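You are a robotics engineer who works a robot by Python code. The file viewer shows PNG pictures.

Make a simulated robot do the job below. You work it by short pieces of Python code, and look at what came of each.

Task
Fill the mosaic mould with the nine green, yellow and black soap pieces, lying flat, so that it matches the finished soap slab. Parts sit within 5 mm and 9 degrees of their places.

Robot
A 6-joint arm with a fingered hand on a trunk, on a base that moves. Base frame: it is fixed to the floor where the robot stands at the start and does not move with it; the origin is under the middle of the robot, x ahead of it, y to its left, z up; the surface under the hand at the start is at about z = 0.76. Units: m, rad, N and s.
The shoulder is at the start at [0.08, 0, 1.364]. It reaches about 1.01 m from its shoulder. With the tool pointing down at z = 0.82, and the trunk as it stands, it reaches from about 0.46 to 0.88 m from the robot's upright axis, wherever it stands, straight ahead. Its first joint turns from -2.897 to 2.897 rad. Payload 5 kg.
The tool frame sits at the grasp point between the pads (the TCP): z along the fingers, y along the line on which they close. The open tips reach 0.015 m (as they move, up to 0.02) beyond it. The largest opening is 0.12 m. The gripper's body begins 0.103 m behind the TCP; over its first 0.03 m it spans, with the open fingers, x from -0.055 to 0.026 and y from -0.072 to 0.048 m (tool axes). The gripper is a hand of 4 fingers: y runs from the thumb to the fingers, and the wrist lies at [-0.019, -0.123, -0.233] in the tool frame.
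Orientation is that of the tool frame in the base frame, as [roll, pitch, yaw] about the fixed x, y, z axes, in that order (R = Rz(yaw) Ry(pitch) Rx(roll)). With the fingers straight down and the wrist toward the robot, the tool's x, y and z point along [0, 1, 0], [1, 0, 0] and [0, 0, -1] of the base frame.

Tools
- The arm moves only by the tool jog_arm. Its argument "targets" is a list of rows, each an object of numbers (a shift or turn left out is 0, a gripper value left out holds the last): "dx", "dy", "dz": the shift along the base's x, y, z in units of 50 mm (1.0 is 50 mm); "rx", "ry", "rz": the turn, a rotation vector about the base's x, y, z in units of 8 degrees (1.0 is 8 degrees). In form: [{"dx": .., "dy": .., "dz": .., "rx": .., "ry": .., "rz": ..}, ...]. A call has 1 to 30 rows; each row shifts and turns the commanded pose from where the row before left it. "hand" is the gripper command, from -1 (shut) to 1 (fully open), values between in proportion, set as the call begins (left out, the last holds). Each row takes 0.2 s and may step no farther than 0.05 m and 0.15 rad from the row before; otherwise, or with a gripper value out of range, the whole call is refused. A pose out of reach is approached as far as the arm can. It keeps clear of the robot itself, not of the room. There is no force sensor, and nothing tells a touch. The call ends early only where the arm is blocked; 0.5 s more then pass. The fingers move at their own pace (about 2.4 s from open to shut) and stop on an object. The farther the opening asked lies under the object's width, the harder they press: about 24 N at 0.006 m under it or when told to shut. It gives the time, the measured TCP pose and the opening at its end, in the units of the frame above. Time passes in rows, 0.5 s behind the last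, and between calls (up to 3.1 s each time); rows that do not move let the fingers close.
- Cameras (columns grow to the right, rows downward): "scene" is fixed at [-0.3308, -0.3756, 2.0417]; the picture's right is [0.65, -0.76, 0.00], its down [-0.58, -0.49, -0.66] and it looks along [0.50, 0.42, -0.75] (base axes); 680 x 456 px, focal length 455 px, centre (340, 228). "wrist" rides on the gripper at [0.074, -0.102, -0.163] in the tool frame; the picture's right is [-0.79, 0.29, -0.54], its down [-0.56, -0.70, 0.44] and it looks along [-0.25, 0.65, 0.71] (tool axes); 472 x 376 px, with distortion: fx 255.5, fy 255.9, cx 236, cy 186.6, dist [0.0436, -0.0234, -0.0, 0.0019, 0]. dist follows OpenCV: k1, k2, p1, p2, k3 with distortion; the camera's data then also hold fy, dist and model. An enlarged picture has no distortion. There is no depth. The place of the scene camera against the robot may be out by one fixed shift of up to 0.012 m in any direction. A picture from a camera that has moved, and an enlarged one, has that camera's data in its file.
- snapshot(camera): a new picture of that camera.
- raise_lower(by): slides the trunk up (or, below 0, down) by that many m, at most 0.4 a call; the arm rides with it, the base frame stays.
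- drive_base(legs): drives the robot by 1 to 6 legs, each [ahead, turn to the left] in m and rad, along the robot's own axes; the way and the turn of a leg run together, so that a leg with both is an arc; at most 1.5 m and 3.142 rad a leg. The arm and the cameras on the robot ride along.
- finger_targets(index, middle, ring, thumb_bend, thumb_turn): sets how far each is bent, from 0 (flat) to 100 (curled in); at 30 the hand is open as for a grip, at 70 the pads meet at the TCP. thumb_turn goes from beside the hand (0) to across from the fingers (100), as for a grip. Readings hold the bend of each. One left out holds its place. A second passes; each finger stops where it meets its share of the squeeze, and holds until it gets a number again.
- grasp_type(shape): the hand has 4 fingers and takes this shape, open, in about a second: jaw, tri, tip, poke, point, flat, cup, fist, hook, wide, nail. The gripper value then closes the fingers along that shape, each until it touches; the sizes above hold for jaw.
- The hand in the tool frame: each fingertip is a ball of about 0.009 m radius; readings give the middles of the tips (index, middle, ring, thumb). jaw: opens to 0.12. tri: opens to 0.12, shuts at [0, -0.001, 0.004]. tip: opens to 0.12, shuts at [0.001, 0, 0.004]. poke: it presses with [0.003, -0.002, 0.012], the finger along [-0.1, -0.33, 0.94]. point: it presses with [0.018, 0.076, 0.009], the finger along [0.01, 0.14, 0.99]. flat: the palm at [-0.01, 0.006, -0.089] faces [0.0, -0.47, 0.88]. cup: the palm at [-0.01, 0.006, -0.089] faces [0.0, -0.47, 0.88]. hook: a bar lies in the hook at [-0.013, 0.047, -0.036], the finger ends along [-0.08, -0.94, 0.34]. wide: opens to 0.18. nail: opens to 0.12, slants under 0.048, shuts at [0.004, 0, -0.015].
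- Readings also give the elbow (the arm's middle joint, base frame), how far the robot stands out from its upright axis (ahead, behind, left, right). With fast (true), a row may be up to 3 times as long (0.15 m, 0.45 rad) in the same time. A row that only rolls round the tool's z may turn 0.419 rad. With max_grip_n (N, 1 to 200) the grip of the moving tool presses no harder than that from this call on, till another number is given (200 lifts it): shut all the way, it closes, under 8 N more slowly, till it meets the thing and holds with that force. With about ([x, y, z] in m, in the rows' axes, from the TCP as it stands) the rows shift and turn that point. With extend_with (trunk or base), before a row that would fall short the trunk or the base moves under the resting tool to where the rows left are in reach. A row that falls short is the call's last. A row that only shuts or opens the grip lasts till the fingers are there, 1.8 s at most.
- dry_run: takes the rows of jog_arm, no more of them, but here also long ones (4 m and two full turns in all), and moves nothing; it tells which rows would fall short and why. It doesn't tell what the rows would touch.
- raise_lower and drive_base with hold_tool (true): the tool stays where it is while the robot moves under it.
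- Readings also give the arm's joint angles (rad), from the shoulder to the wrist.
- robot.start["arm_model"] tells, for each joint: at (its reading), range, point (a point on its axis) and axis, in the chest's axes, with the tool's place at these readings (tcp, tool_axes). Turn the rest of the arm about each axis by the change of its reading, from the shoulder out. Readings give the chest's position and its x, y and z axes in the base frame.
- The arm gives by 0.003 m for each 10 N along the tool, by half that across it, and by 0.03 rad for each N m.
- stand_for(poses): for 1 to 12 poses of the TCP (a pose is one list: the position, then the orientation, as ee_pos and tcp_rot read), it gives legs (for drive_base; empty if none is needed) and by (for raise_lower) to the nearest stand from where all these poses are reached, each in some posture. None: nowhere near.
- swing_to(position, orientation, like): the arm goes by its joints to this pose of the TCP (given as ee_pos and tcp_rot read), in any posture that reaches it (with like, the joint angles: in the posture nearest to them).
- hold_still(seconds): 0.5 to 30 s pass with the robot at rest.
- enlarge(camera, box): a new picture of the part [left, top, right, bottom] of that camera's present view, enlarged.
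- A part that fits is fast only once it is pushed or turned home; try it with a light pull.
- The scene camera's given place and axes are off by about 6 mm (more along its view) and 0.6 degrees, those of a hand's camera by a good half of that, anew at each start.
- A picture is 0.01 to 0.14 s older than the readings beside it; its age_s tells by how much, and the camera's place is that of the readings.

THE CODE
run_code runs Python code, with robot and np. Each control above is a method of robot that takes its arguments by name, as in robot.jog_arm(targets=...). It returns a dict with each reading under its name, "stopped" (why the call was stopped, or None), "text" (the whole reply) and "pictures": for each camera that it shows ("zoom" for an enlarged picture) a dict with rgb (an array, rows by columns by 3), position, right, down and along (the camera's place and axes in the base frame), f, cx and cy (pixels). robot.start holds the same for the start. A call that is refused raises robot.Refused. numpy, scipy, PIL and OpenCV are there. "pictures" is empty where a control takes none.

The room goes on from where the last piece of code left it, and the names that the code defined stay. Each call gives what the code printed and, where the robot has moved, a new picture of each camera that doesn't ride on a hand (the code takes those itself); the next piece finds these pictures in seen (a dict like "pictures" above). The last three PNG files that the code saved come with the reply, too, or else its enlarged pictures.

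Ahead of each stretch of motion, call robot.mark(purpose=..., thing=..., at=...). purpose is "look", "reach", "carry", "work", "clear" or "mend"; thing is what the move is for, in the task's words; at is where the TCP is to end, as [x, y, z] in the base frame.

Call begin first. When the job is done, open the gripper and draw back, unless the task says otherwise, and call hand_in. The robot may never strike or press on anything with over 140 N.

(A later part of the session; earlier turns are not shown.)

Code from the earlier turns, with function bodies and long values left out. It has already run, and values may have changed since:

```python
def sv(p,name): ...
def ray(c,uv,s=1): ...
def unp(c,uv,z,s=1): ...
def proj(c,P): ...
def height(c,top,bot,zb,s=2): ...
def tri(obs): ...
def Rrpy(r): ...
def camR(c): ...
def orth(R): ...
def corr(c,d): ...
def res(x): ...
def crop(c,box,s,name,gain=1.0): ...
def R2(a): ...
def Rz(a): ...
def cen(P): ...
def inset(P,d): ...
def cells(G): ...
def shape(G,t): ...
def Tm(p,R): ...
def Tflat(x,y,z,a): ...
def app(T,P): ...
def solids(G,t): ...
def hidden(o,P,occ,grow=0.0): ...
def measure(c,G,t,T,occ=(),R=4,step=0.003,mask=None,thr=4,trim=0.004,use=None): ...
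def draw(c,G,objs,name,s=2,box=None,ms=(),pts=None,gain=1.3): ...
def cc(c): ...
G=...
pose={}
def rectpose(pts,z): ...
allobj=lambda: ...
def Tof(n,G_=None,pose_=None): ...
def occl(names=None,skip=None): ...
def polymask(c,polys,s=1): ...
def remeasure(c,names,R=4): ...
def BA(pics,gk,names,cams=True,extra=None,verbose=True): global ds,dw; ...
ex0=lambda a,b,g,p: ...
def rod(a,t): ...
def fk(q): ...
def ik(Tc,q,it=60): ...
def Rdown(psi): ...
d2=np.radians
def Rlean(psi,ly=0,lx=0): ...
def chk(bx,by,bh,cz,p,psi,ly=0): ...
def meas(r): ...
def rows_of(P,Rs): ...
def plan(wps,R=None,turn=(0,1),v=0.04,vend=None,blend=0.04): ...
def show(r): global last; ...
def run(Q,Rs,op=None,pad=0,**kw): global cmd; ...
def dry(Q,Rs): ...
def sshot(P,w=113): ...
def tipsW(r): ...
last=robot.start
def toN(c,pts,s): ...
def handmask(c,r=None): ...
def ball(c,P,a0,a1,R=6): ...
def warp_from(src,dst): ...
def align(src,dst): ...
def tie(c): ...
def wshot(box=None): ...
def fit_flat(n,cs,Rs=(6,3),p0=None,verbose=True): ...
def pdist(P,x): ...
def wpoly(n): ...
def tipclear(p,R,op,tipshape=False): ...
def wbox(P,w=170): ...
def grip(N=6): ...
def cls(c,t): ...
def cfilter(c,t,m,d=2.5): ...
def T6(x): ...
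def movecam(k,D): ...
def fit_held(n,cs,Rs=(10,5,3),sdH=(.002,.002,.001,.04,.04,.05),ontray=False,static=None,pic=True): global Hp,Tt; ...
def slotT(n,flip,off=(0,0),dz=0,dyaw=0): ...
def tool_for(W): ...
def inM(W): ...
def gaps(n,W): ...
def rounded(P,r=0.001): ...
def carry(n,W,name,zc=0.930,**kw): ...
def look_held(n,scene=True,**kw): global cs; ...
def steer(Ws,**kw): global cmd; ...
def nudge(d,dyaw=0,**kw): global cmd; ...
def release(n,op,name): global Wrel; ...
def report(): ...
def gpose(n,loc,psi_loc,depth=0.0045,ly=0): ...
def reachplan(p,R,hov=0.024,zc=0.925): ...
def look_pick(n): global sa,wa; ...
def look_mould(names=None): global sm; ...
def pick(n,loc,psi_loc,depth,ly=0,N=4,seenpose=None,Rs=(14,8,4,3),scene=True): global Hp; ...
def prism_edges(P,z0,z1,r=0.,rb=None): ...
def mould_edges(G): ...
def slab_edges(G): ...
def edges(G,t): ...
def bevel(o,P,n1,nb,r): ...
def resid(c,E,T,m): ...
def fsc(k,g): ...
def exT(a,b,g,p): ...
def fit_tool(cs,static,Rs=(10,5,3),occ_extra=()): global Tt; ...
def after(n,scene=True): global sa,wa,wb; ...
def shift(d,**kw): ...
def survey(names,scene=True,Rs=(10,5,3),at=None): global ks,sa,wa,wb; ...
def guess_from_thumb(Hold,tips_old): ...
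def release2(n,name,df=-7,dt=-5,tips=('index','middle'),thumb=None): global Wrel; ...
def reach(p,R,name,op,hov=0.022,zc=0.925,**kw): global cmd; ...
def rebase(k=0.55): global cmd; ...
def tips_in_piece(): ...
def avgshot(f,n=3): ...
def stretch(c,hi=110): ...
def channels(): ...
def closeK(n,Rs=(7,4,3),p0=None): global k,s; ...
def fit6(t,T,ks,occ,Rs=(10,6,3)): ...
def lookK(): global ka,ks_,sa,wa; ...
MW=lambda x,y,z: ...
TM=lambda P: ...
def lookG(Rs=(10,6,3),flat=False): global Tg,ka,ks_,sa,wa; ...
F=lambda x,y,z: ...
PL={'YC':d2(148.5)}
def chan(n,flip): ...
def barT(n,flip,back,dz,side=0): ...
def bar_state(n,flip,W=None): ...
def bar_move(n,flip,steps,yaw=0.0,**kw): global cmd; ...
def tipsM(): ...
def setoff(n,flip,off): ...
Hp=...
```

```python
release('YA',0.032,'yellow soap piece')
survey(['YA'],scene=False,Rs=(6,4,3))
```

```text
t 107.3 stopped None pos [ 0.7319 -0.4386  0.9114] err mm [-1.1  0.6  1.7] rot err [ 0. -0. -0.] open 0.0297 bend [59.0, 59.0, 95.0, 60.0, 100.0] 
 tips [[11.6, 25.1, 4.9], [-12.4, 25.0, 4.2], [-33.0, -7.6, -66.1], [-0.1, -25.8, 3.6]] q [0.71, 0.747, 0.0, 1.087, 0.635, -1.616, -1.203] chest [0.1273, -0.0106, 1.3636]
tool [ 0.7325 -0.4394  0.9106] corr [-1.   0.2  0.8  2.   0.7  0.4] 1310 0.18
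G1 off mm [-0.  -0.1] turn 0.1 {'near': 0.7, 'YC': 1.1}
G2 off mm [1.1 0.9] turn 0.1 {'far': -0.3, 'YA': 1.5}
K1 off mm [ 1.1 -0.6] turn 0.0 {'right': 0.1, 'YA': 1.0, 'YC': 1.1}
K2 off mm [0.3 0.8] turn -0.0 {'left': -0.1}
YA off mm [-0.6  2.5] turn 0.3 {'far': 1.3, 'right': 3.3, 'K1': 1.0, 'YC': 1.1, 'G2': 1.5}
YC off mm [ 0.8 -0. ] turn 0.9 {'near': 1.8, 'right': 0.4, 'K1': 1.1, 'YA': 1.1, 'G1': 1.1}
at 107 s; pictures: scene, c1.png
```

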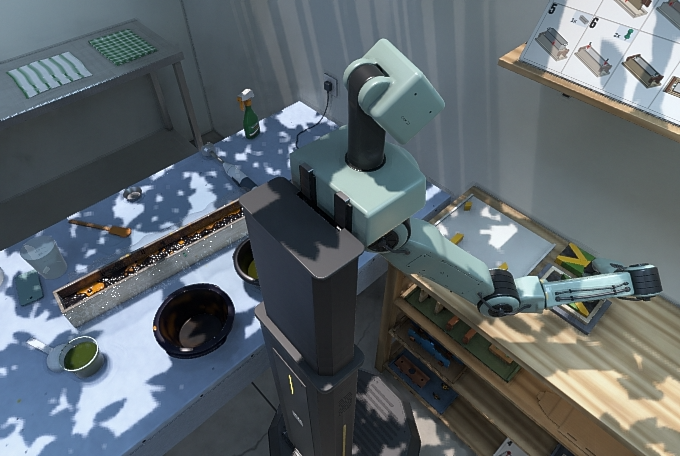

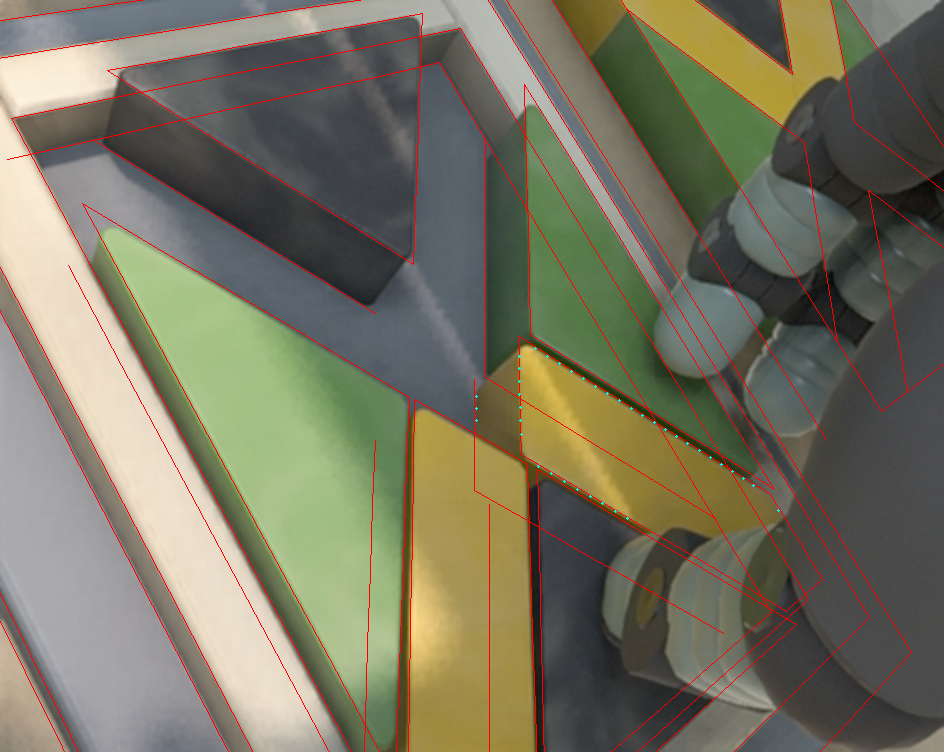

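```python
c_=sshot(app(Tof('D'),[0,0,0.01])); k_=cc(c_); fit_flat('D',[c_],Rs=(5,3))
PL['D']=d2(148.5)
pD,RD=gpose('D',(0,0),PL['D'],depth=0.003); print(pD,np.degrees(pose['D'][2]+PL['D'])); 
pts=np.array([pD+RD@np.array(t) for t in [(.001,.027,.0045),(0,-.028,.003)]]); print(pts)
draw(k_,G,[('D',Tof('D'))],'c1.png',s=2,pts=pts)
def bproj(k,u,z):
    d=k['right']*(u[0]-k['cx'])/k['f']+k['down']*(u[1]-k['cy'])/k['f']+k['along']; return k['position']+d*(z-k['position'][2])/d[2]
cmd=(Tt[:3,3].copy(),Tt[:3,:3].copy()); a=cmd[0]
Q,Rs=plan([np.r_[a[:2],0.938],np.r_[pD[:2],0.925],pD+[0,0,0.024],pD],RD,turn=(0.12,0.85),blend=0.02,vend=0.008); print(robot.dry_run(targets=rows_of(Q,Rs))['text'])
```

```text
D [0.8511 0.0248] -104.17 [35] med 0.1
[0.8517 0.0253 0.8824] 44.32900320910023
[[0.8703 0.0449 0.8779]
 [0.8316 0.0058 0.8794]]
every row is in reach
fingertips at the last pose, as now bent (base frame): [[0.86, 0.053, 0.877], [0.876, 0.036, 0.877], [0.867, -0.002, 0.948], [0.832, 0.009, 0.878]]
at 107 s; pictures: scene, c1.png
```

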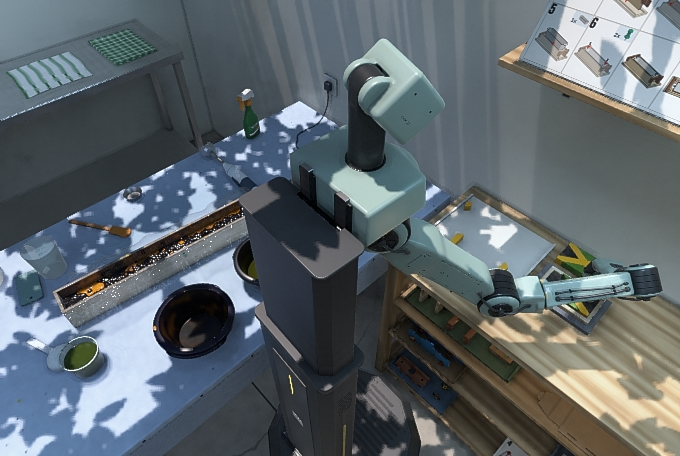

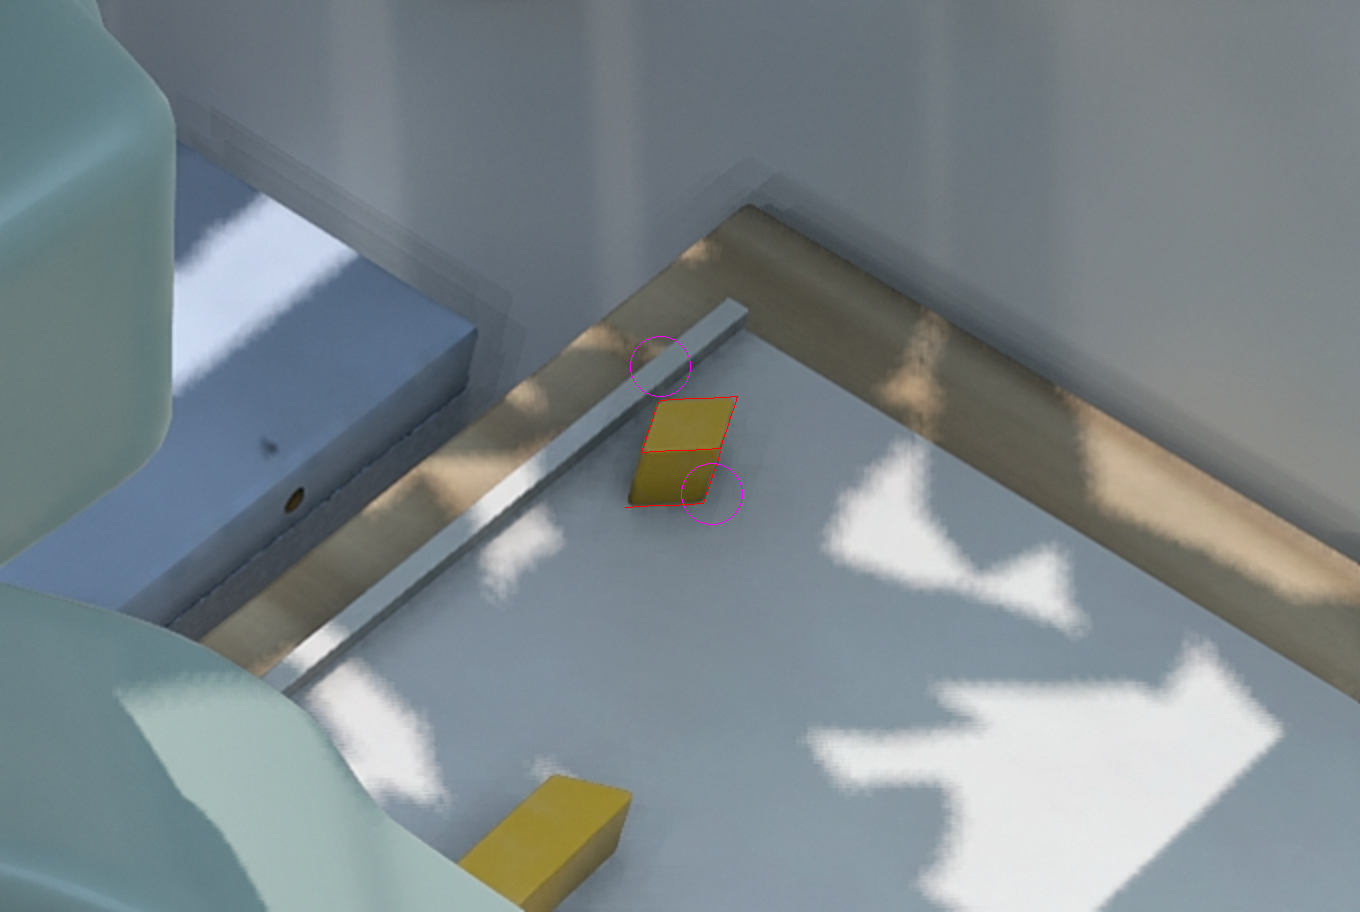

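```python
for u in [(743,328),(560,475),(300,683)]: print('foot',bproj(k_,np.array(u)/2,G['zt']))
for z in (0.864,0.866,0.868,0.87): print(z,'top inner corner',bproj(k_,np.array((748,312))/2,z))
print(bproj(k_,np.array((752,204))/2,G['zb']))
```

```text
foot [0.9228 0.0414 0.8577]
foot [0.8306 0.0516 0.8577]
foot [0.7076 0.0654 0.8577]
0.864 top inner corner [0.9234 0.0415 0.864 ]
0.866 top inner corner [0.9212 0.0408 0.866 ]
0.868 top inner corner [0.9191 0.0401 0.868 ]
0.87 top inner corner [0.917  0.0394 0.87  ]
[0.9836 0.0702 0.8495]
at 107 s; pictures: none, as the robot has not moved
```

```python
pD,RD=gpose('D',(0,0),PL['D'],depth=0.0025)
cmd=(Tt[:3,3].copy(),Tt[:3,:3].copy()); a=cmd[0].copy()
robot.mark(purpose='clear',thing='yellow soap piece',at=[a[0]+0.004,a[1]+0.015,0.940])
run([a+[0,0,0.012],np.r_[a[0]+0.004,a[1]+0.015,0.940]],[cmd[1]]*2)
robot.mark(purpose='reach',thing='yellow diamond soap piece',at=pD.tolist())
show(robot.grasp_type(shape='tip'))
Q,Rs=plan([np.r_[pD[:2],0.93],pD+[0,0,0.025]],RD,turn=(0.05,0.85),blend=0.02,vend=0.008); print(len(Q)); run(Q,Rs,op=0.036,max_grip_n=200)
sp=look_pick('D')
```

```text
t 108.2 stopped None pos [ 0.7347 -0.4214  0.9396] err mm [-1.8  3.  -0.4] rot err [-0.002 -0.003 -0.001] open 0.0298 bend [59.0, 59.0, 95.0, 60.0, 100.0] 
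 tips [[11.6, 25.1, 4.9], [-12.4, 25.0, 4.2], [-33.0, -7.6, -66.1], [-0.1, -25.8, 3.6]] q [0.689, 0.733, 0.0, 1.197, 0.632, -1.682, -1.127] chest [0.1273, -0.0102, 1.3636]
t 109.1 stopped None pos [ 0.7346 -0.4216  0.9399] err mm [-1.9  2.8 -0.1] rot err [ 0.    -0.002 -0.001] open 0.1178 bend [30.0, 91.0, 95.0, 32.0, 97.0] 
 tips [[0.0, 68.2, 2.8], [-11.4, -4.6, -51.4], [-33.0, -7.6, -66.1], [-0.1, -69.0, 3.0]] q [0.689, 0.733, 0.0, 1.196, 0.634, -1.682, -1.127] chest [0.1272, -0.0105, 1.3637]
15
t 112.5 stopped None pos [0.8512 0.0285 0.9065] err mm [-0.5  3.2 -1.4] rot err [-0.002 -0.001  0.002] open 0.0351 bend [58.0, 93.0, 95.0, 59.0, 100.0] 
 tips [[1.1, 27.1, 4.9], [-11.2, -3.2, -55.5], [-32.9, -8.1, -65.3], [0.2, -27.9, 4.2]] q [-0.065, 0.55, 0.0, 1.443, 0.475, -1.539, -0.768] chest [0.1273, -0.0104, 1.3637]
D [0.8505 0.0242] -105.16 [24] med 0.25
 seen by wrist, off [-0.6 -0.6] -1.0
at 113 s; pictures: scene, c1.png, c2.png
```

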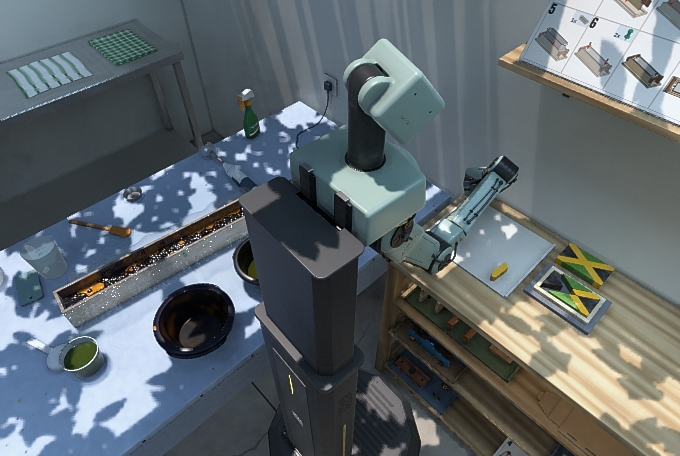

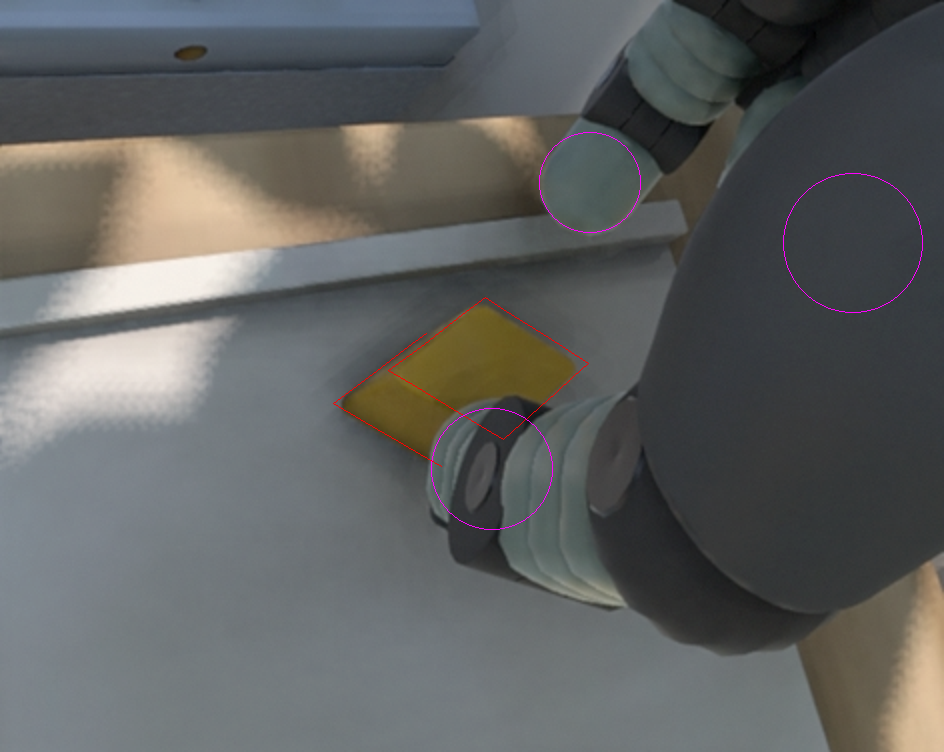

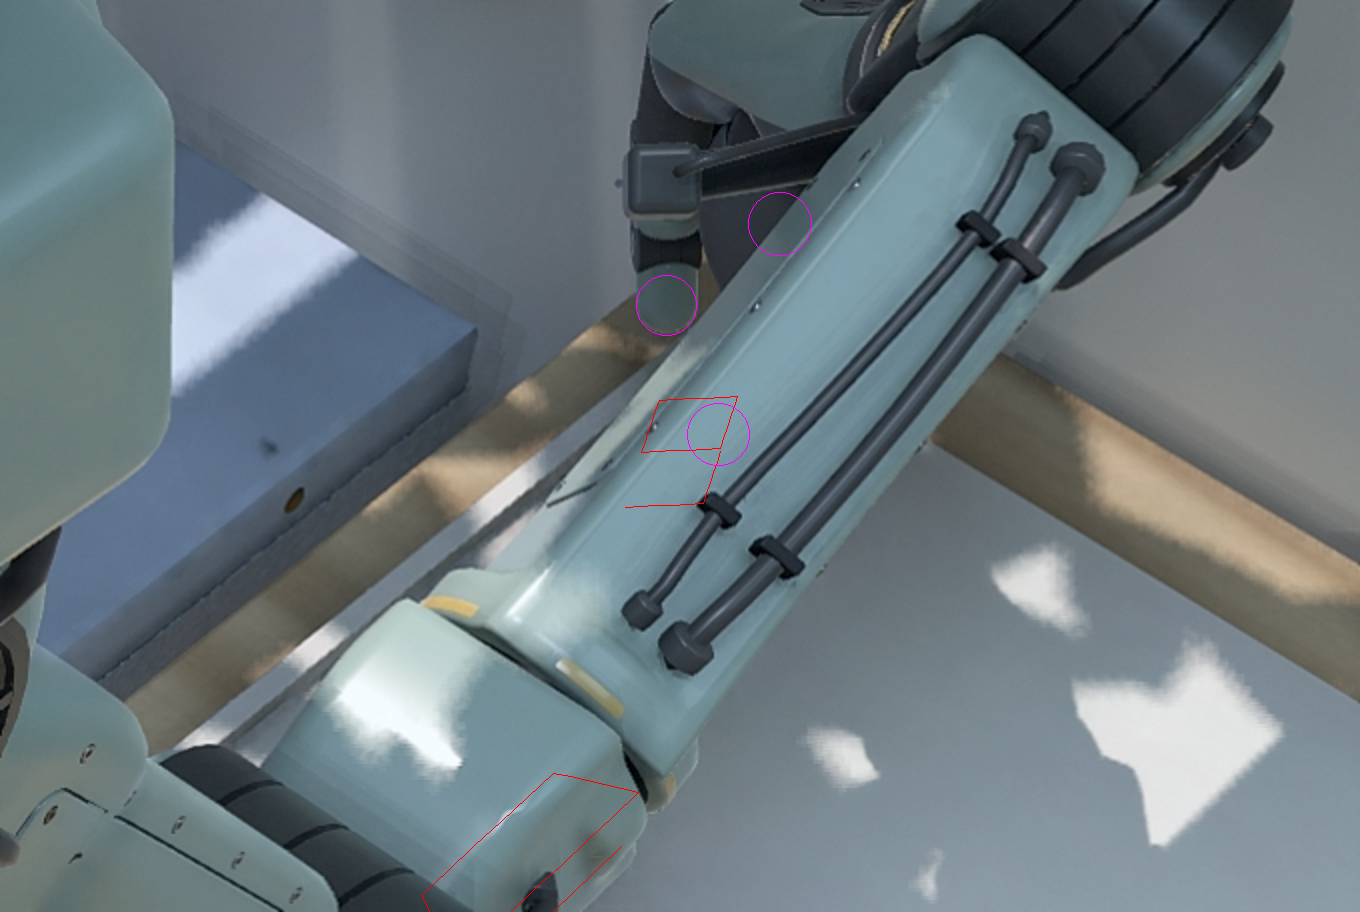

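```python
look_mould(['YA','G1','G2','K2']); print(channels())
pick('D',(0.0003,0.0005),PL['D'],depth=0.0026,N=3,seenpose=sp,Rs=(10,6,3),scene=False); tips_in_piece()
```

```text
mould moved [ 0.05 -0.01  0.03]
G1 off mm [ 0. -0.] turn 0.1 {'near': 0.7, 'YC': 1.1}
G2 off mm [1.2 1.2] turn 0.0 {'far': -0.4, 'YA': 1.8}
K1 off mm [ 1.1 -0.6] turn 0.0 {'right': 0.1, 'YA': 1.1, 'YC': 1.1}
K2 off mm [0.3 0.8] turn -0.0 {'left': -0.1}
YA off mm [-0.6  2.4] turn 0.1 {'far': 1.3, 'right': 3.2, 'K1': 1.1, 'YC': 1.1, 'G2': 1.8}
YC off mm [ 0.8 -0. ] turn 0.9 {'near': 1.8, 'right': 0.4, 'K1': 1.1, 'YA': 1.1, 'G1': 1.1}
{'far left': [2.5, 2.5], 'near left': [2.7, 2.8], 'far right': [2.9, 2.9], 'near right': [3.2, 3.1]}
t 113.5 stopped None pos [0.8513 0.0247 0.882 ] err mm [-0.1  0.4 -0.8] rot err [-0.001 -0.002  0.003] open 0.0351 bend [58.0, 93.0, 95.0, 59.0, 100.0] 
 tips [[1.1, 27.1, 4.9], [-11.2, -3.2, -55.5], [-32.9, -8.1, -65.3], [0.2, -27.9, 4.2]] q [-0.061, 0.529, 0.0, 1.401, 0.469, -1.48, -0.784] chest [0.1272, -0.0104, 1.3637]
t 114.8 stopped None pos [0.8515 0.0248 0.882 ] err mm [ 0.1  0.5 -0.8] rot err [-0.001 -0.002  0.003] open 0.0173 bend [63.0, 95.0, 97.0, 64.0, 100.0] 
 tips [[2.4, 18.2, 4.4], [-11.4, -4.3, -59.5], [-33.5, -8.4, -68.4], [0.0, -19.0, 3.8]] q [-0.061, 0.529, 0.0, 1.401, 0.469, -1.48, -0.784] chest [0.1274, -0.0104, 1.3636]
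tool corr [-0.   0.  -0.1  0.   0.  -0. ] in-hand change mm [-2.9  0.9  0.2] deg [ 1.1 -1.4  1. ] sd [0.27 0.62 0.67] [1.49 1.13 1.32] [(32, 0.38), (0, 0)]
 piece [0.8512 0.0252 0.858 ] rpy [   1.1   -1.4 -104.1]
 gaps ({'far': -66.4, 'left': -372.0}, 'low', np.float64(-9.3)) in mould frame [ 93.8 435.5  -8.9]
tips on piece [[-15.8, 8.5, 19.9], [12.0, 9.1, 83.2], [16.9, -9.4, 20.1]]
at 115 s; pictures: scene, c3.png, c1.png
```

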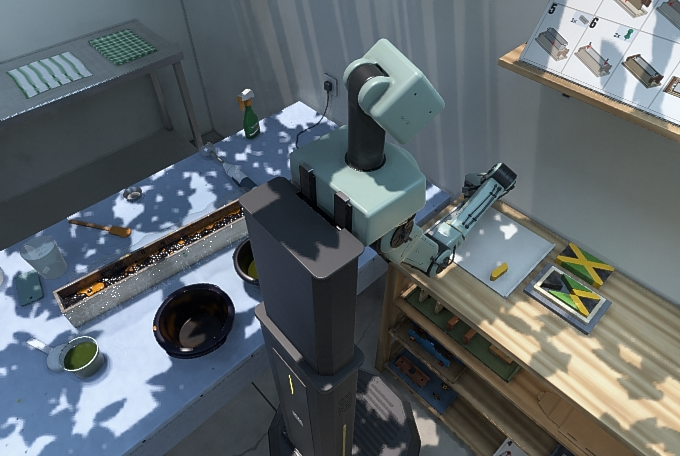

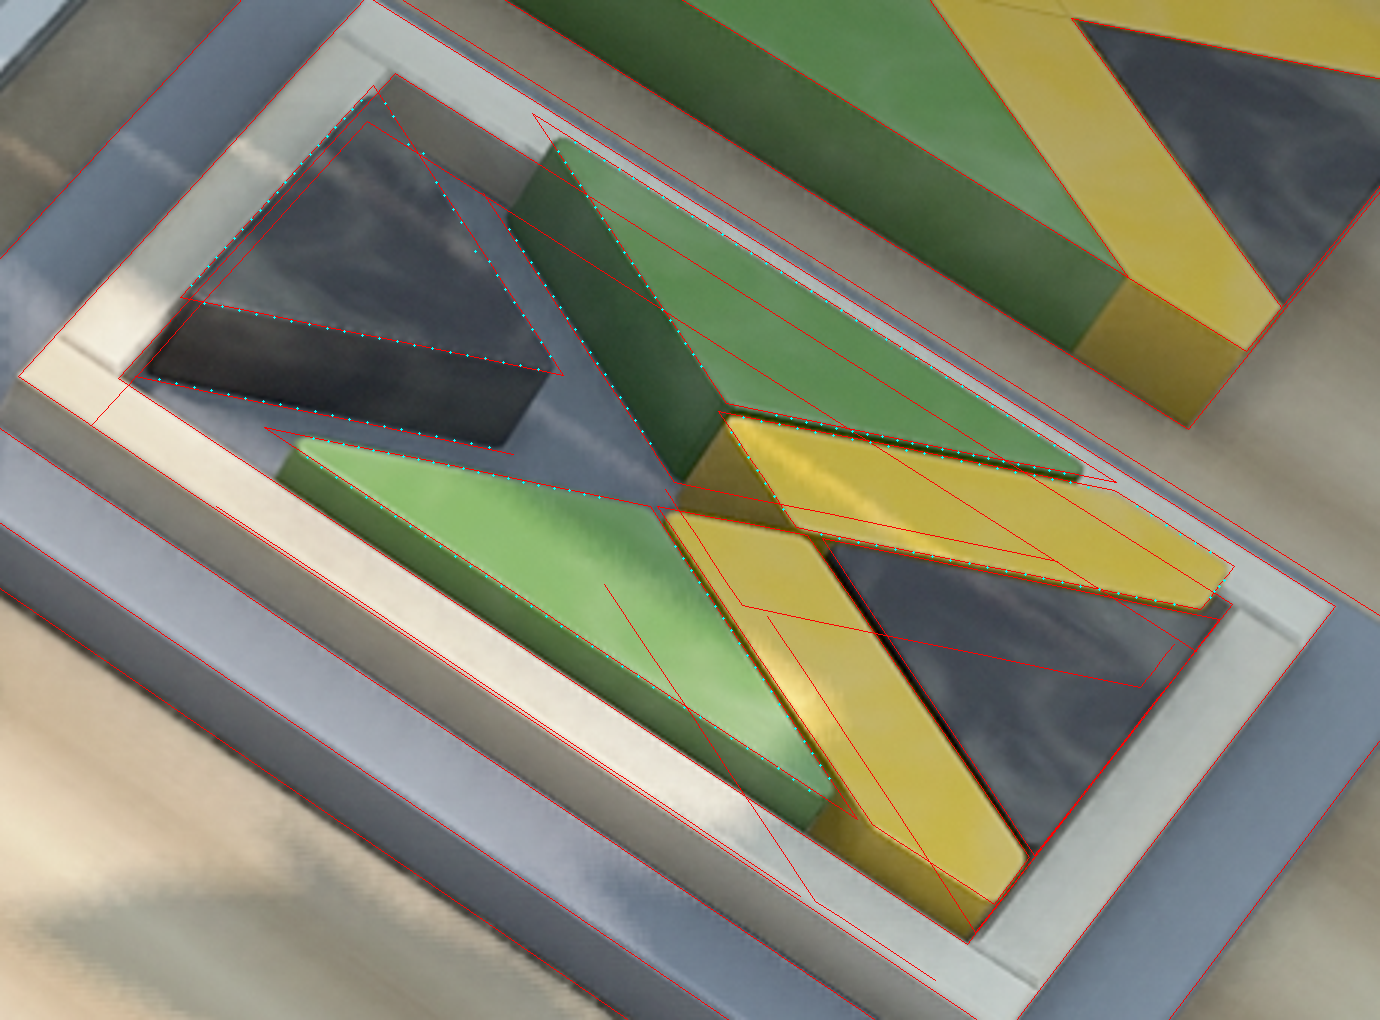

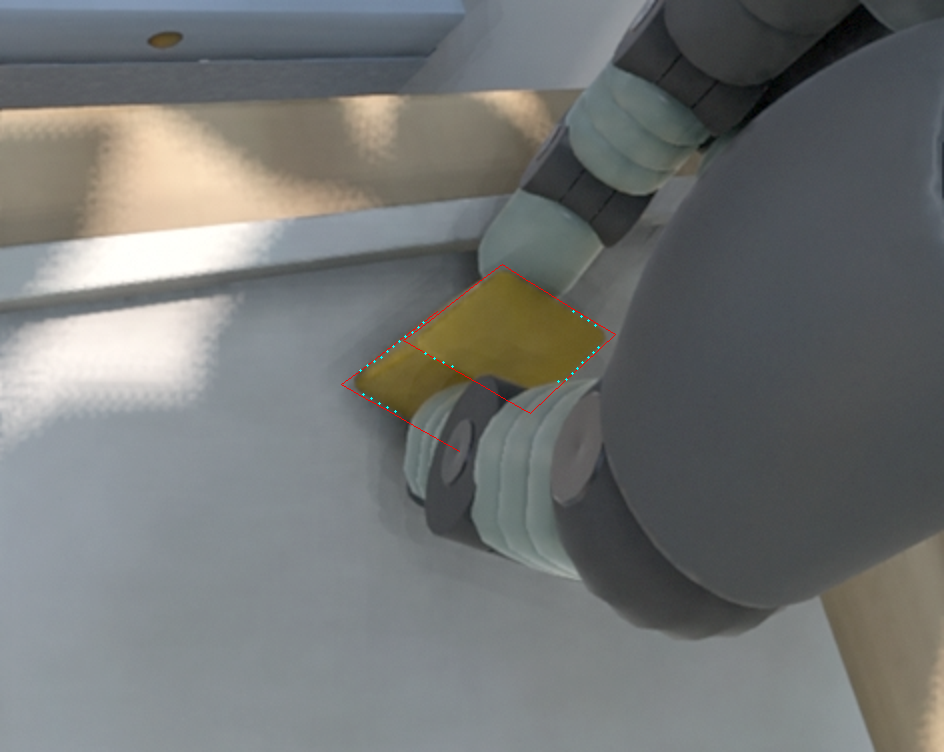

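```python
def diaT(x,y,z,yaw=0): return Tof('M')@Tflat(x/1000,y/1000,z/1000,np.pi+d2(yaw))
def dia_state(W=None):
    X=inM(Tt@Hp if W is None else W); up=X[:3,2]
    print(' diamond',(X[:3,3]*1000).round(1),'yaw %.1f'%((np.degrees(np.arctan2(X[1,0],X[0,0]))+90)%180-90),'top leans',np.degrees(up[:2]).round(1))
Hp=Hp@np.linalg.inv(T6([0,0,0.012,0,0,0])@T6([0,0,0,0,0,0])@T6([0,0,-0.012,0,0,0]))
W=diaT(-0.5,4.2,30); print(gaps('D',W))
cmd=(Tt[:3,3].copy(),Tt[:3,:3].copy()); tips0=last['fingertips']
p,R=tool_for(W); R=Rdown(np.arctan2(R[1,1],R[0,1])); p=app(W,[0,0,0.012])-R@app(Hp,[0,0,0.012])
a=cmd[0]; Q,Rs=plan([np.r_[a[:2],0.93],np.r_[p[:2],max(0.93,p[2]+0.012)],p],R,turn=(0.12,0.88),blend=0.025,vend=0.006)
r_=robot.dry_run(targets=rows_of(Q,Rs)); print(len(Q),r_['text'][:200])
if 'every row is in reach' in r_['text']:
    robot.mark(purpose='carry',thing='yellow diamond soap piece',at=(p-[0,0,0.012]).tolist()); run(Q,Rs,pad=1)
    Hp=guess_from_thumb(Hp,tips0); look_held('D',scene=False); dia_state(); tips_in_piece(); print(tipsM())
    c_=sshot(app(Tof('M'),[0,0,0.03])); draw(cc(c_),G,[('D',Tt@Hp)],'c2.png',s=3,box=(150,100,530,356),gain=1.5)
```

```text
({'K2': 0.5, 'YA': 1.8, 'G1': 2.7, 'YC': 2.3, 'G2': 4.0}, 'low', np.float64(30.0))
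17 every row is in reach
fingertips at the last pose, as now bent (base frame): [[0.727, -0.404, 0.917], [0.701, -0.401, 0.981], [0.684, -0.415, 0.99], [0.696, -0.383, 0.918]]
t 118.6 stopped None pos [ 0.712  -0.3951  0.9207] err mm [-0.5 -0.5 -0.4] rot err [-0.002  0.001 -0.002] open 0.0158 bend [63.0, 97.0, 99.0, 65.0, 100.0] 
 tips [[2.4, 18.2, 4.4], [-11.4, -4.2, -62.4], [-32.0, -7.3, -71.8], [0.3, -17.6, 3.4]] q [0.513, 0.407, 0.0, 1.728, -0.003, -1.489, 0.003] chest [0.1274, -0.0105, 1.3636]
tool corr [ 1.   0.3  1.   0.6 -0.2  0.2] in-hand change mm [ 0.8 -1.1 -0.1] deg [-0.  -0.7 -2.3] sd [0.31 0.68 0.89] [1.8  1.52 0.94] [(26, 0.19), (238, 0.28)]
 piece [ 0.7134 -0.3938  0.8955] rpy [  1.1  -2.  171.6]
 gaps ({'K2': 0.2, 'YA': 1.7, 'G1': 3.2, 'YC': 1.9, 'G2': 3.8}, 'low', np.float64(28.1)) in mould frame [-0.4  4.5 28.6]
 diamond [-0.4  4.5 28.6] yaw -2.5 top leans [2.1 1. ]
tips on piece [[-15.8, 8.2, 20.2], [12.8, 10.1, 86.0], [16.3, -7.9, 20.3]]
[[ 15.8  -4.   48.3]
 [-10.4  -3.5 115.2]
 [-15.5  13.5  49.3]]
at 119 s; pictures: scene, c1.png, c2.png
```

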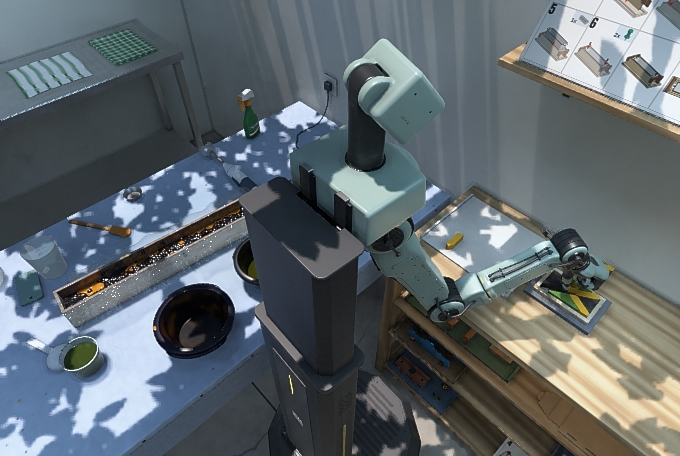

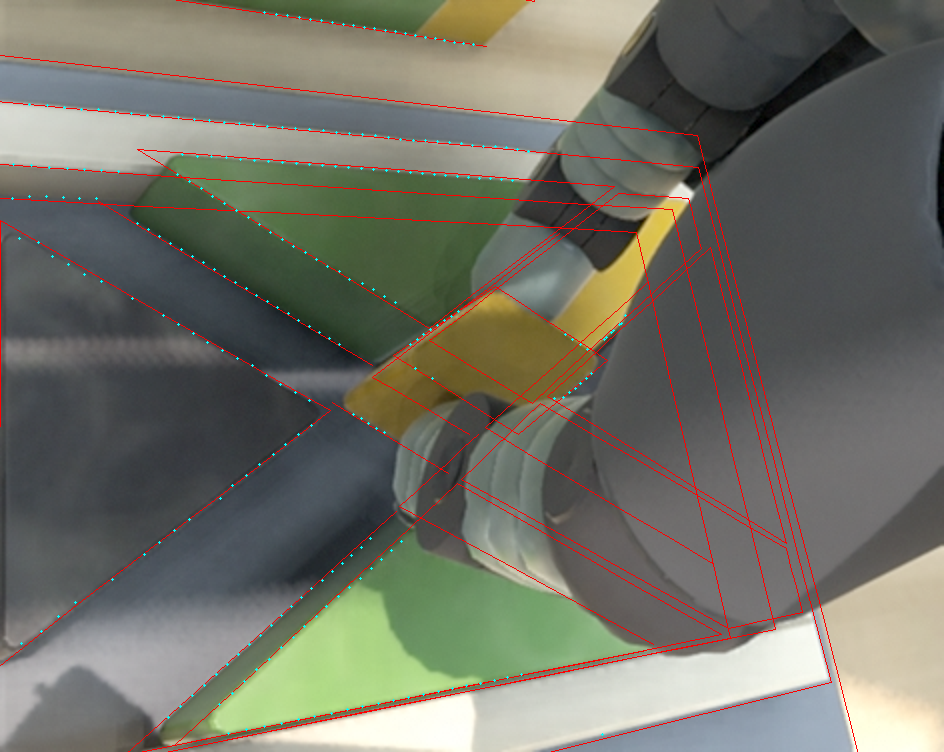

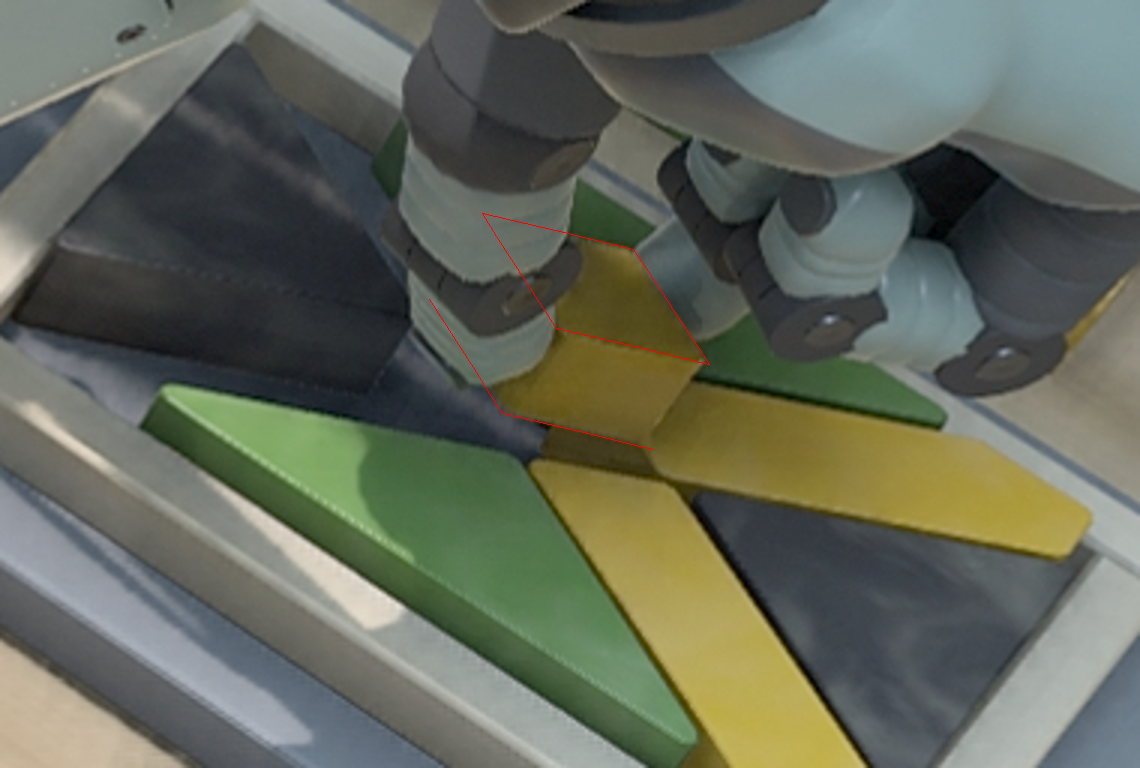

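```python
look_held('D',scene=True,Rs=(5,3)); dia_state()
def dia_move(steps,**kw):
    global cmd
    cmd=(Tt[:3,3].copy(),Tt[:3,:3].copy()); W0=Tt@Hp; Q=[]; Rs=[]
    for x,y,z in steps:
        W=diaT(x,y,z); da=(np.arctan2(W[1,0],W[0,0])-np.arctan2(W0[1,0],W0[0,0])+np.pi)%(2*np.pi)-np.pi; D=Rz(da)
        Q.append(W[:3,3]+D@(Tt[:3,3]-W0[:3,3])); Rs.append(D@Tt[:3,:3])
    return run(Q,Rs,**kw)
dia_move([(-0.4,4.0,25.5),(-0.4,3.8,21.5),(-0.4,3.2,18.6)],pad=1)
look_held('D',scene=True,Rs=(6,3),sdH=(0.001,0.001,0.001,0.03,0.03,0.03)); dia_state(); print(tipsM())
```

```text
tool corr [ 1.   0.3  1.   0.7 -0.2  0.1] in-hand change mm [-0.1  0.1 -0.1] deg [-0.4  0.4  0. ] sd [0.25 0.27 0.4 ] [1.23 0.91 0.82] [(25, 0.34), (241, 0.31), (38, 0.33), (0, 0)]
 piece [ 0.7136 -0.3939  0.8955] rpy [  0.8  -1.6 171.7]
 gaps ({'K2': 0.3, 'YA': 1.5, 'G1': 3.3, 'YC': 2.0, 'G2': 3.6}, 'low', np.float64(28.2)) in mould frame [-0.2  4.4 28.5]
 diamond [-0.2  4.4 28.5] yaw -2.4 top leans [1.6 0.7]
t 119.5 stopped None pos [ 0.713  -0.3954  0.9119] err mm [0.5 0.4 2.1] rot err [-0.    -0.001 -0.003] open 0.0155 bend [63.0, 97.0, 99.0, 65.0, 100.0] 
 tips [[2.4, 18.2, 4.4], [-11.4, -4.2, -62.4], [-32.0, -7.3, -71.8], [0.0, -18.3, 4.2]] q [0.524, 0.401, 0.0, 1.707, 0.024, -1.464, -0.04] chest [0.1273, -0.0105, 1.3636]
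tool corr [-0.3  0.2  0.9  0.7 -0.5  0.3] in-hand change mm [-0.   0.4  0. ] deg [0.3 0.1 1. ] sd [0.25 0.32 0.41] [1.23 1.31 0.83] [(27, 0.25), (203, 0.35), (25, 0.63), (0, 0)]
 piece [ 0.7136 -0.3956  0.8868] rpy [  1.   -1.6 175. ]
 gaps ({'K2': 1.9, 'YA': 0.4, 'G1': 2.4, 'YC': 2.2, 'G2': 3.0}, 'low', np.float64(19.5)) in mould frame [ 0.1  2.7 19.9]
 diamond [ 0.1  2.7 19.9] yaw 0.9 top leans [1.6 1. ]
[[ 16.3  -4.6  39.6]
 [ -9.9  -5.1 106.4]
 [-16.4  11.7  39.8]]
at 120 s; pictures: scene, c1.png, c2.png
```

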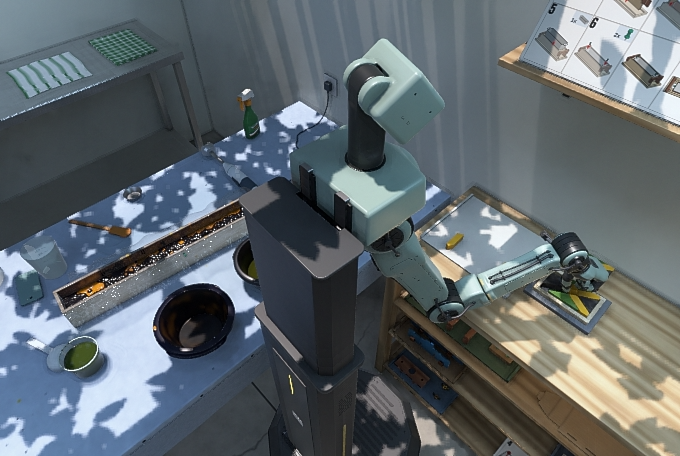

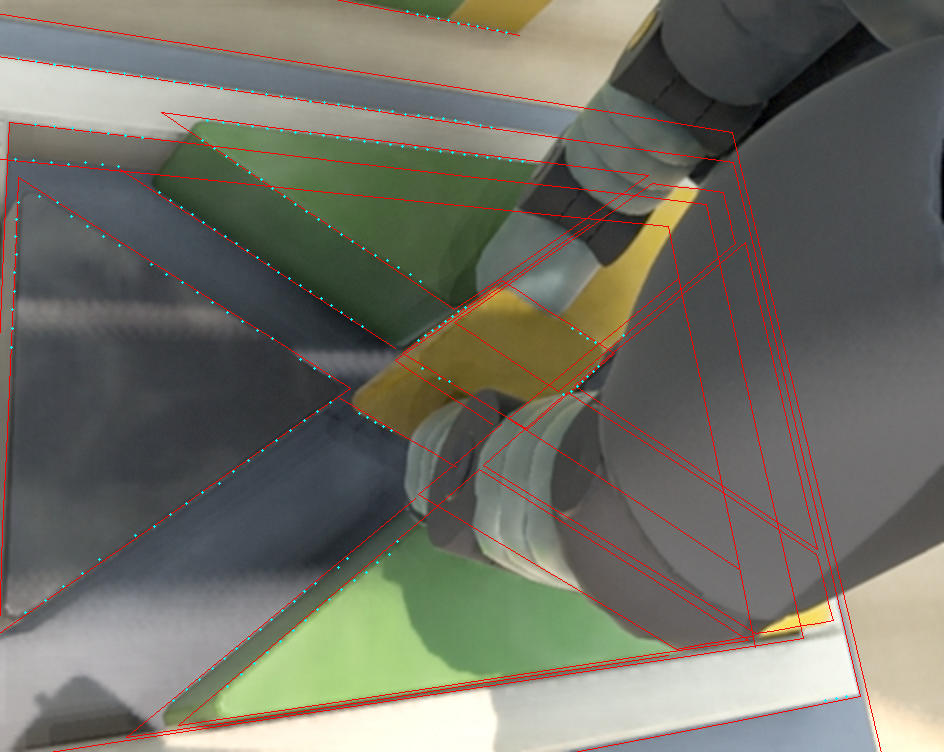

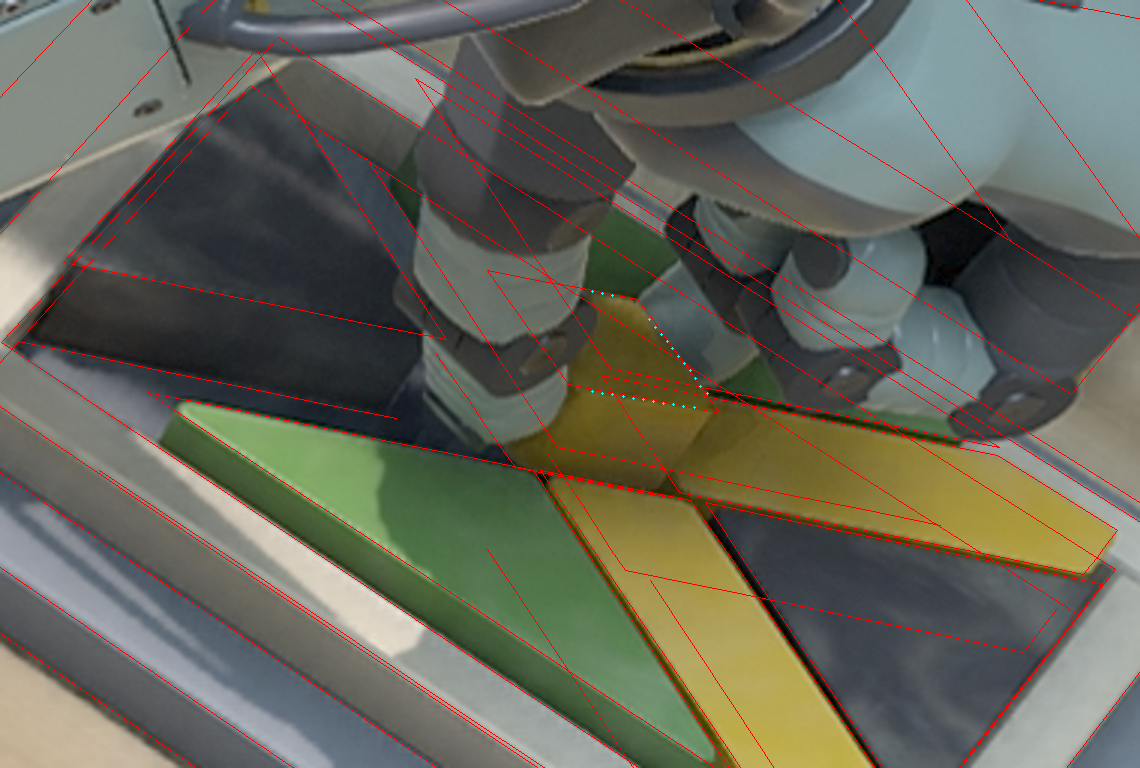

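```python
dia_move([(0.2,1.0,18.4),(0.3,-0.9,18.0)],pad=1)
fit_flat('YA',[sshot(app(Tof('YA'),[0,0,0.02]))],Rs=(5,3,2))
look_held('D',scene=True,Rs=(6,3),sdH=(0.001,0.001,0.001,0.03,0.03,0.03)); dia_state(); print(tipsM()); report()
```

```text
t 120.2 stopped None pos [ 0.7106 -0.3995  0.9087] err mm [-2.2 -0.1 -0.4] rot err [0.    0.002 0.003] open 0.0154 bend [63.0, 97.0, 99.0, 65.0, 100.0] 
 tips [[2.4, 18.2, 4.4], [-11.4, -4.2, -62.4], [-32.0, -7.3, -71.8], [0.0, -18.3, 4.2]] q [0.527, 0.4, 0.0, 1.703, 0.023, -1.459, -0.035] chest [0.1272, -0.0106, 1.3636]
YA [ 0.7343 -0.4397] 173.82 [42] med 0.05
tool corr [ 1.2  0.5  0.1 -0.2  0.1 -0.5] in-hand change mm [ 0.  -0.2 -0.3] deg [-0.2 -0.5 -0.1] sd [0.27 0.36 0.44] [1.3  1.23 0.94] [(25, 0.78), (194, 0.31), (25, 0.72), (0, 0)]
 piece [ 0.7122 -0.3984  0.8841] rpy [  0.8  -2.1 174.2]
 gaps ({'K2': 4.9, 'K1': 4.5, 'YA': 1.4, 'G1': 0.4, 'YC': -0.6, 'G2': 3.9}, 'low', np.float64(16.7)) in mould frame [-1.1 -0.2 17.1]
 diamond [-1.1 -0.2 17.1] yaw 0.1 top leans [2.1 0.8]
[[ 15.3  -7.9  37.2]
 [-10.8  -8.1 104. ]
 [-17.3   8.8  37.4]]
G1 off mm [ 0. -0.] turn 0.1 {'near': 0.7, 'YC': 1.1}
G2 off mm [1.2 1.2] turn 0.0 {'far': -0.4, 'YA': 1.3}
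K1 off mm [ 1.1 -0.6] turn 0.0 {'right': 0.1, 'YA': 1.2, 'YC': 1.1}
K2 off mm [0.3 0.8] turn -0.0 {'left': -0.1}
YA off mm [0.4 1.4] turn -0.3 {'far': 0.5, 'right': 2.0, 'K1': 1.2, 'YC': 1.7, 'G2': 1.3}
YC off mm [ 0.8 -0. ] turn 0.9 {'near': 1.8, 'right': 0.4, 'K1': 1.1, 'YA': 1.7, 'G1': 1.1}
at 120 s; pictures: scene, c1.png, c2.png
```

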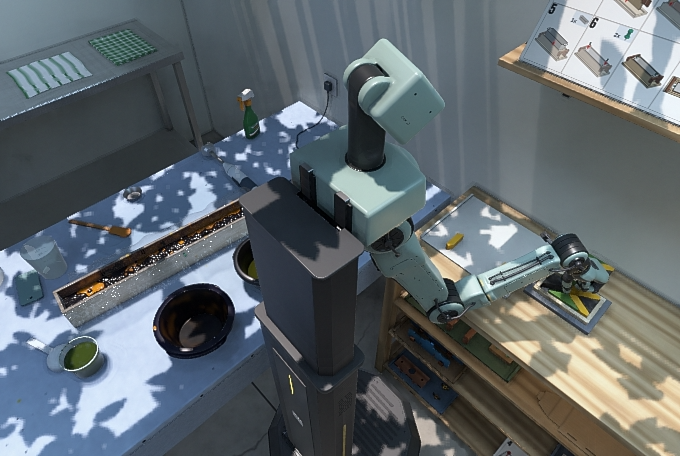

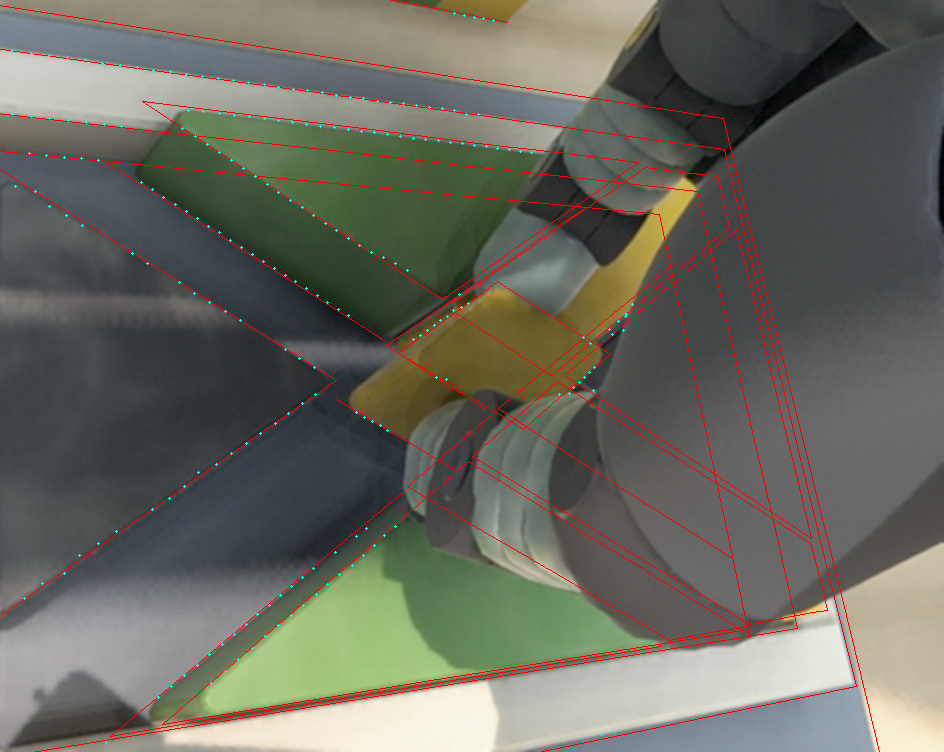

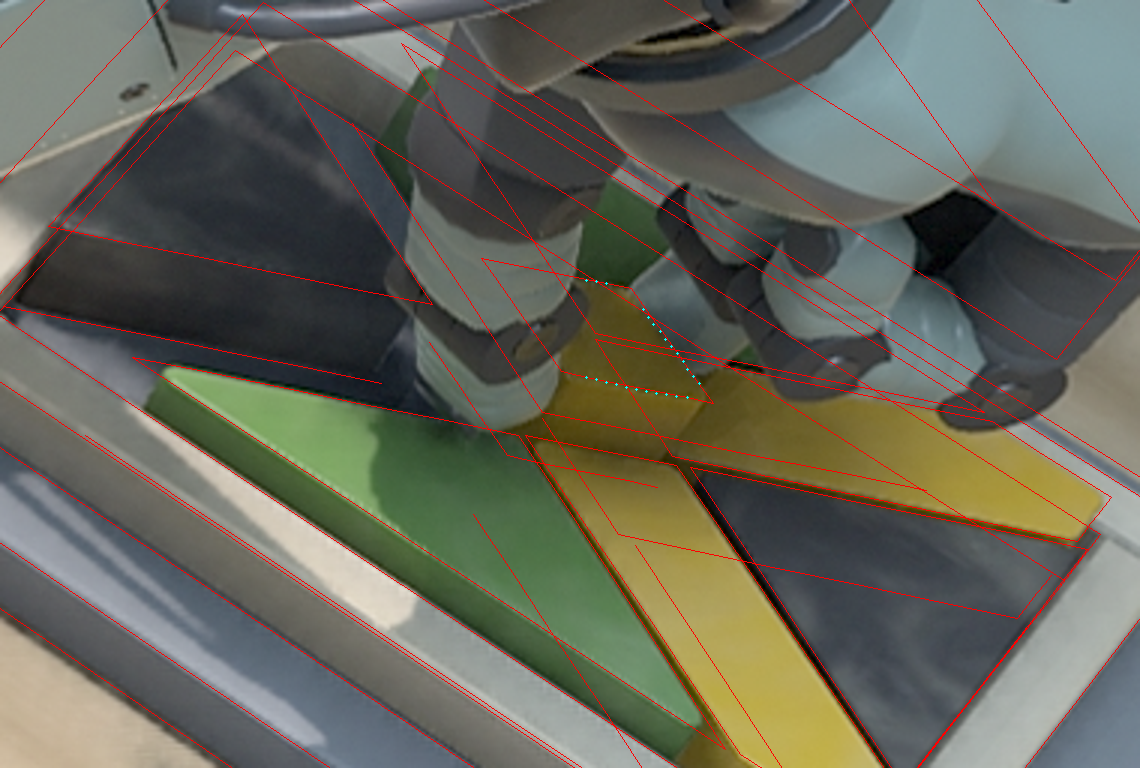

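```python
release('D',0.030,'yellow diamond soap piece')
setoff('D',True,(0,0))
survey(['D'],scene=True,Rs=(6,4,3))
```

```text
t 121.8 stopped None pos [ 0.7108 -0.3995  0.909 ] err mm [-2.  -0.1 -0.1] rot err [-0.001 -0.     0.003] open 0.0276 bend [59.0, 93.0, 95.0, 61.0, 100.0] 
 tips [[0.7, 23.9, 4.3], [-11.2, -4.0, -56.5], [-33.3, -7.9, -66.2], [-0.3, -25.0, 3.8]] q [0.527, 0.4, 0.0, 1.703, 0.023, -1.459, -0.035] chest [0.1272, -0.0105, 1.3636]
tool [ 0.7116 -0.3984  0.9092] corr [ 1.4 -0.  -0.2 -0.4 -0.4 -0.6] 931 0.17
G1 off mm [ 0. -0.] turn 0.1 {'near': 0.7, 'D': 1.7, 'YC': 1.1}
G2 off mm [1.2 1.2] turn 0.0 {'far': -0.4, 'D': 3.2, 'YA': 1.3}
K1 off mm [ 1.1 -0.6] turn 0.0 {'right': 0.1, 'D': 3.4, 'YA': 1.2, 'YC': 1.1}
K2 off mm [0.3 0.8] turn -0.0 {'left': -0.1, 'D': 5.7}
YA off mm [0.4 1.4] turn -0.3 {'far': 0.5, 'right': 2.0, 'K1': 1.2, 'D': -0.1, 'YC': 1.7, 'G2': 1.3}
YC off mm [ 0.8 -0. ] turn 0.9 {'near': 1.8, 'right': 0.4, 'K1': 1.1, 'D': 0.0, 'YA': 1.7, 'G1': 1.1}
D off mm [-0.  -1.1] turn 0.8 {'K2': 5.7, 'K1': 3.4, 'YA': -0.1, 'G1': 1.7, 'YC': 0.0, 'G2': 3.2}
at 122 s; pictures: scene, c1.png, c2.png
```

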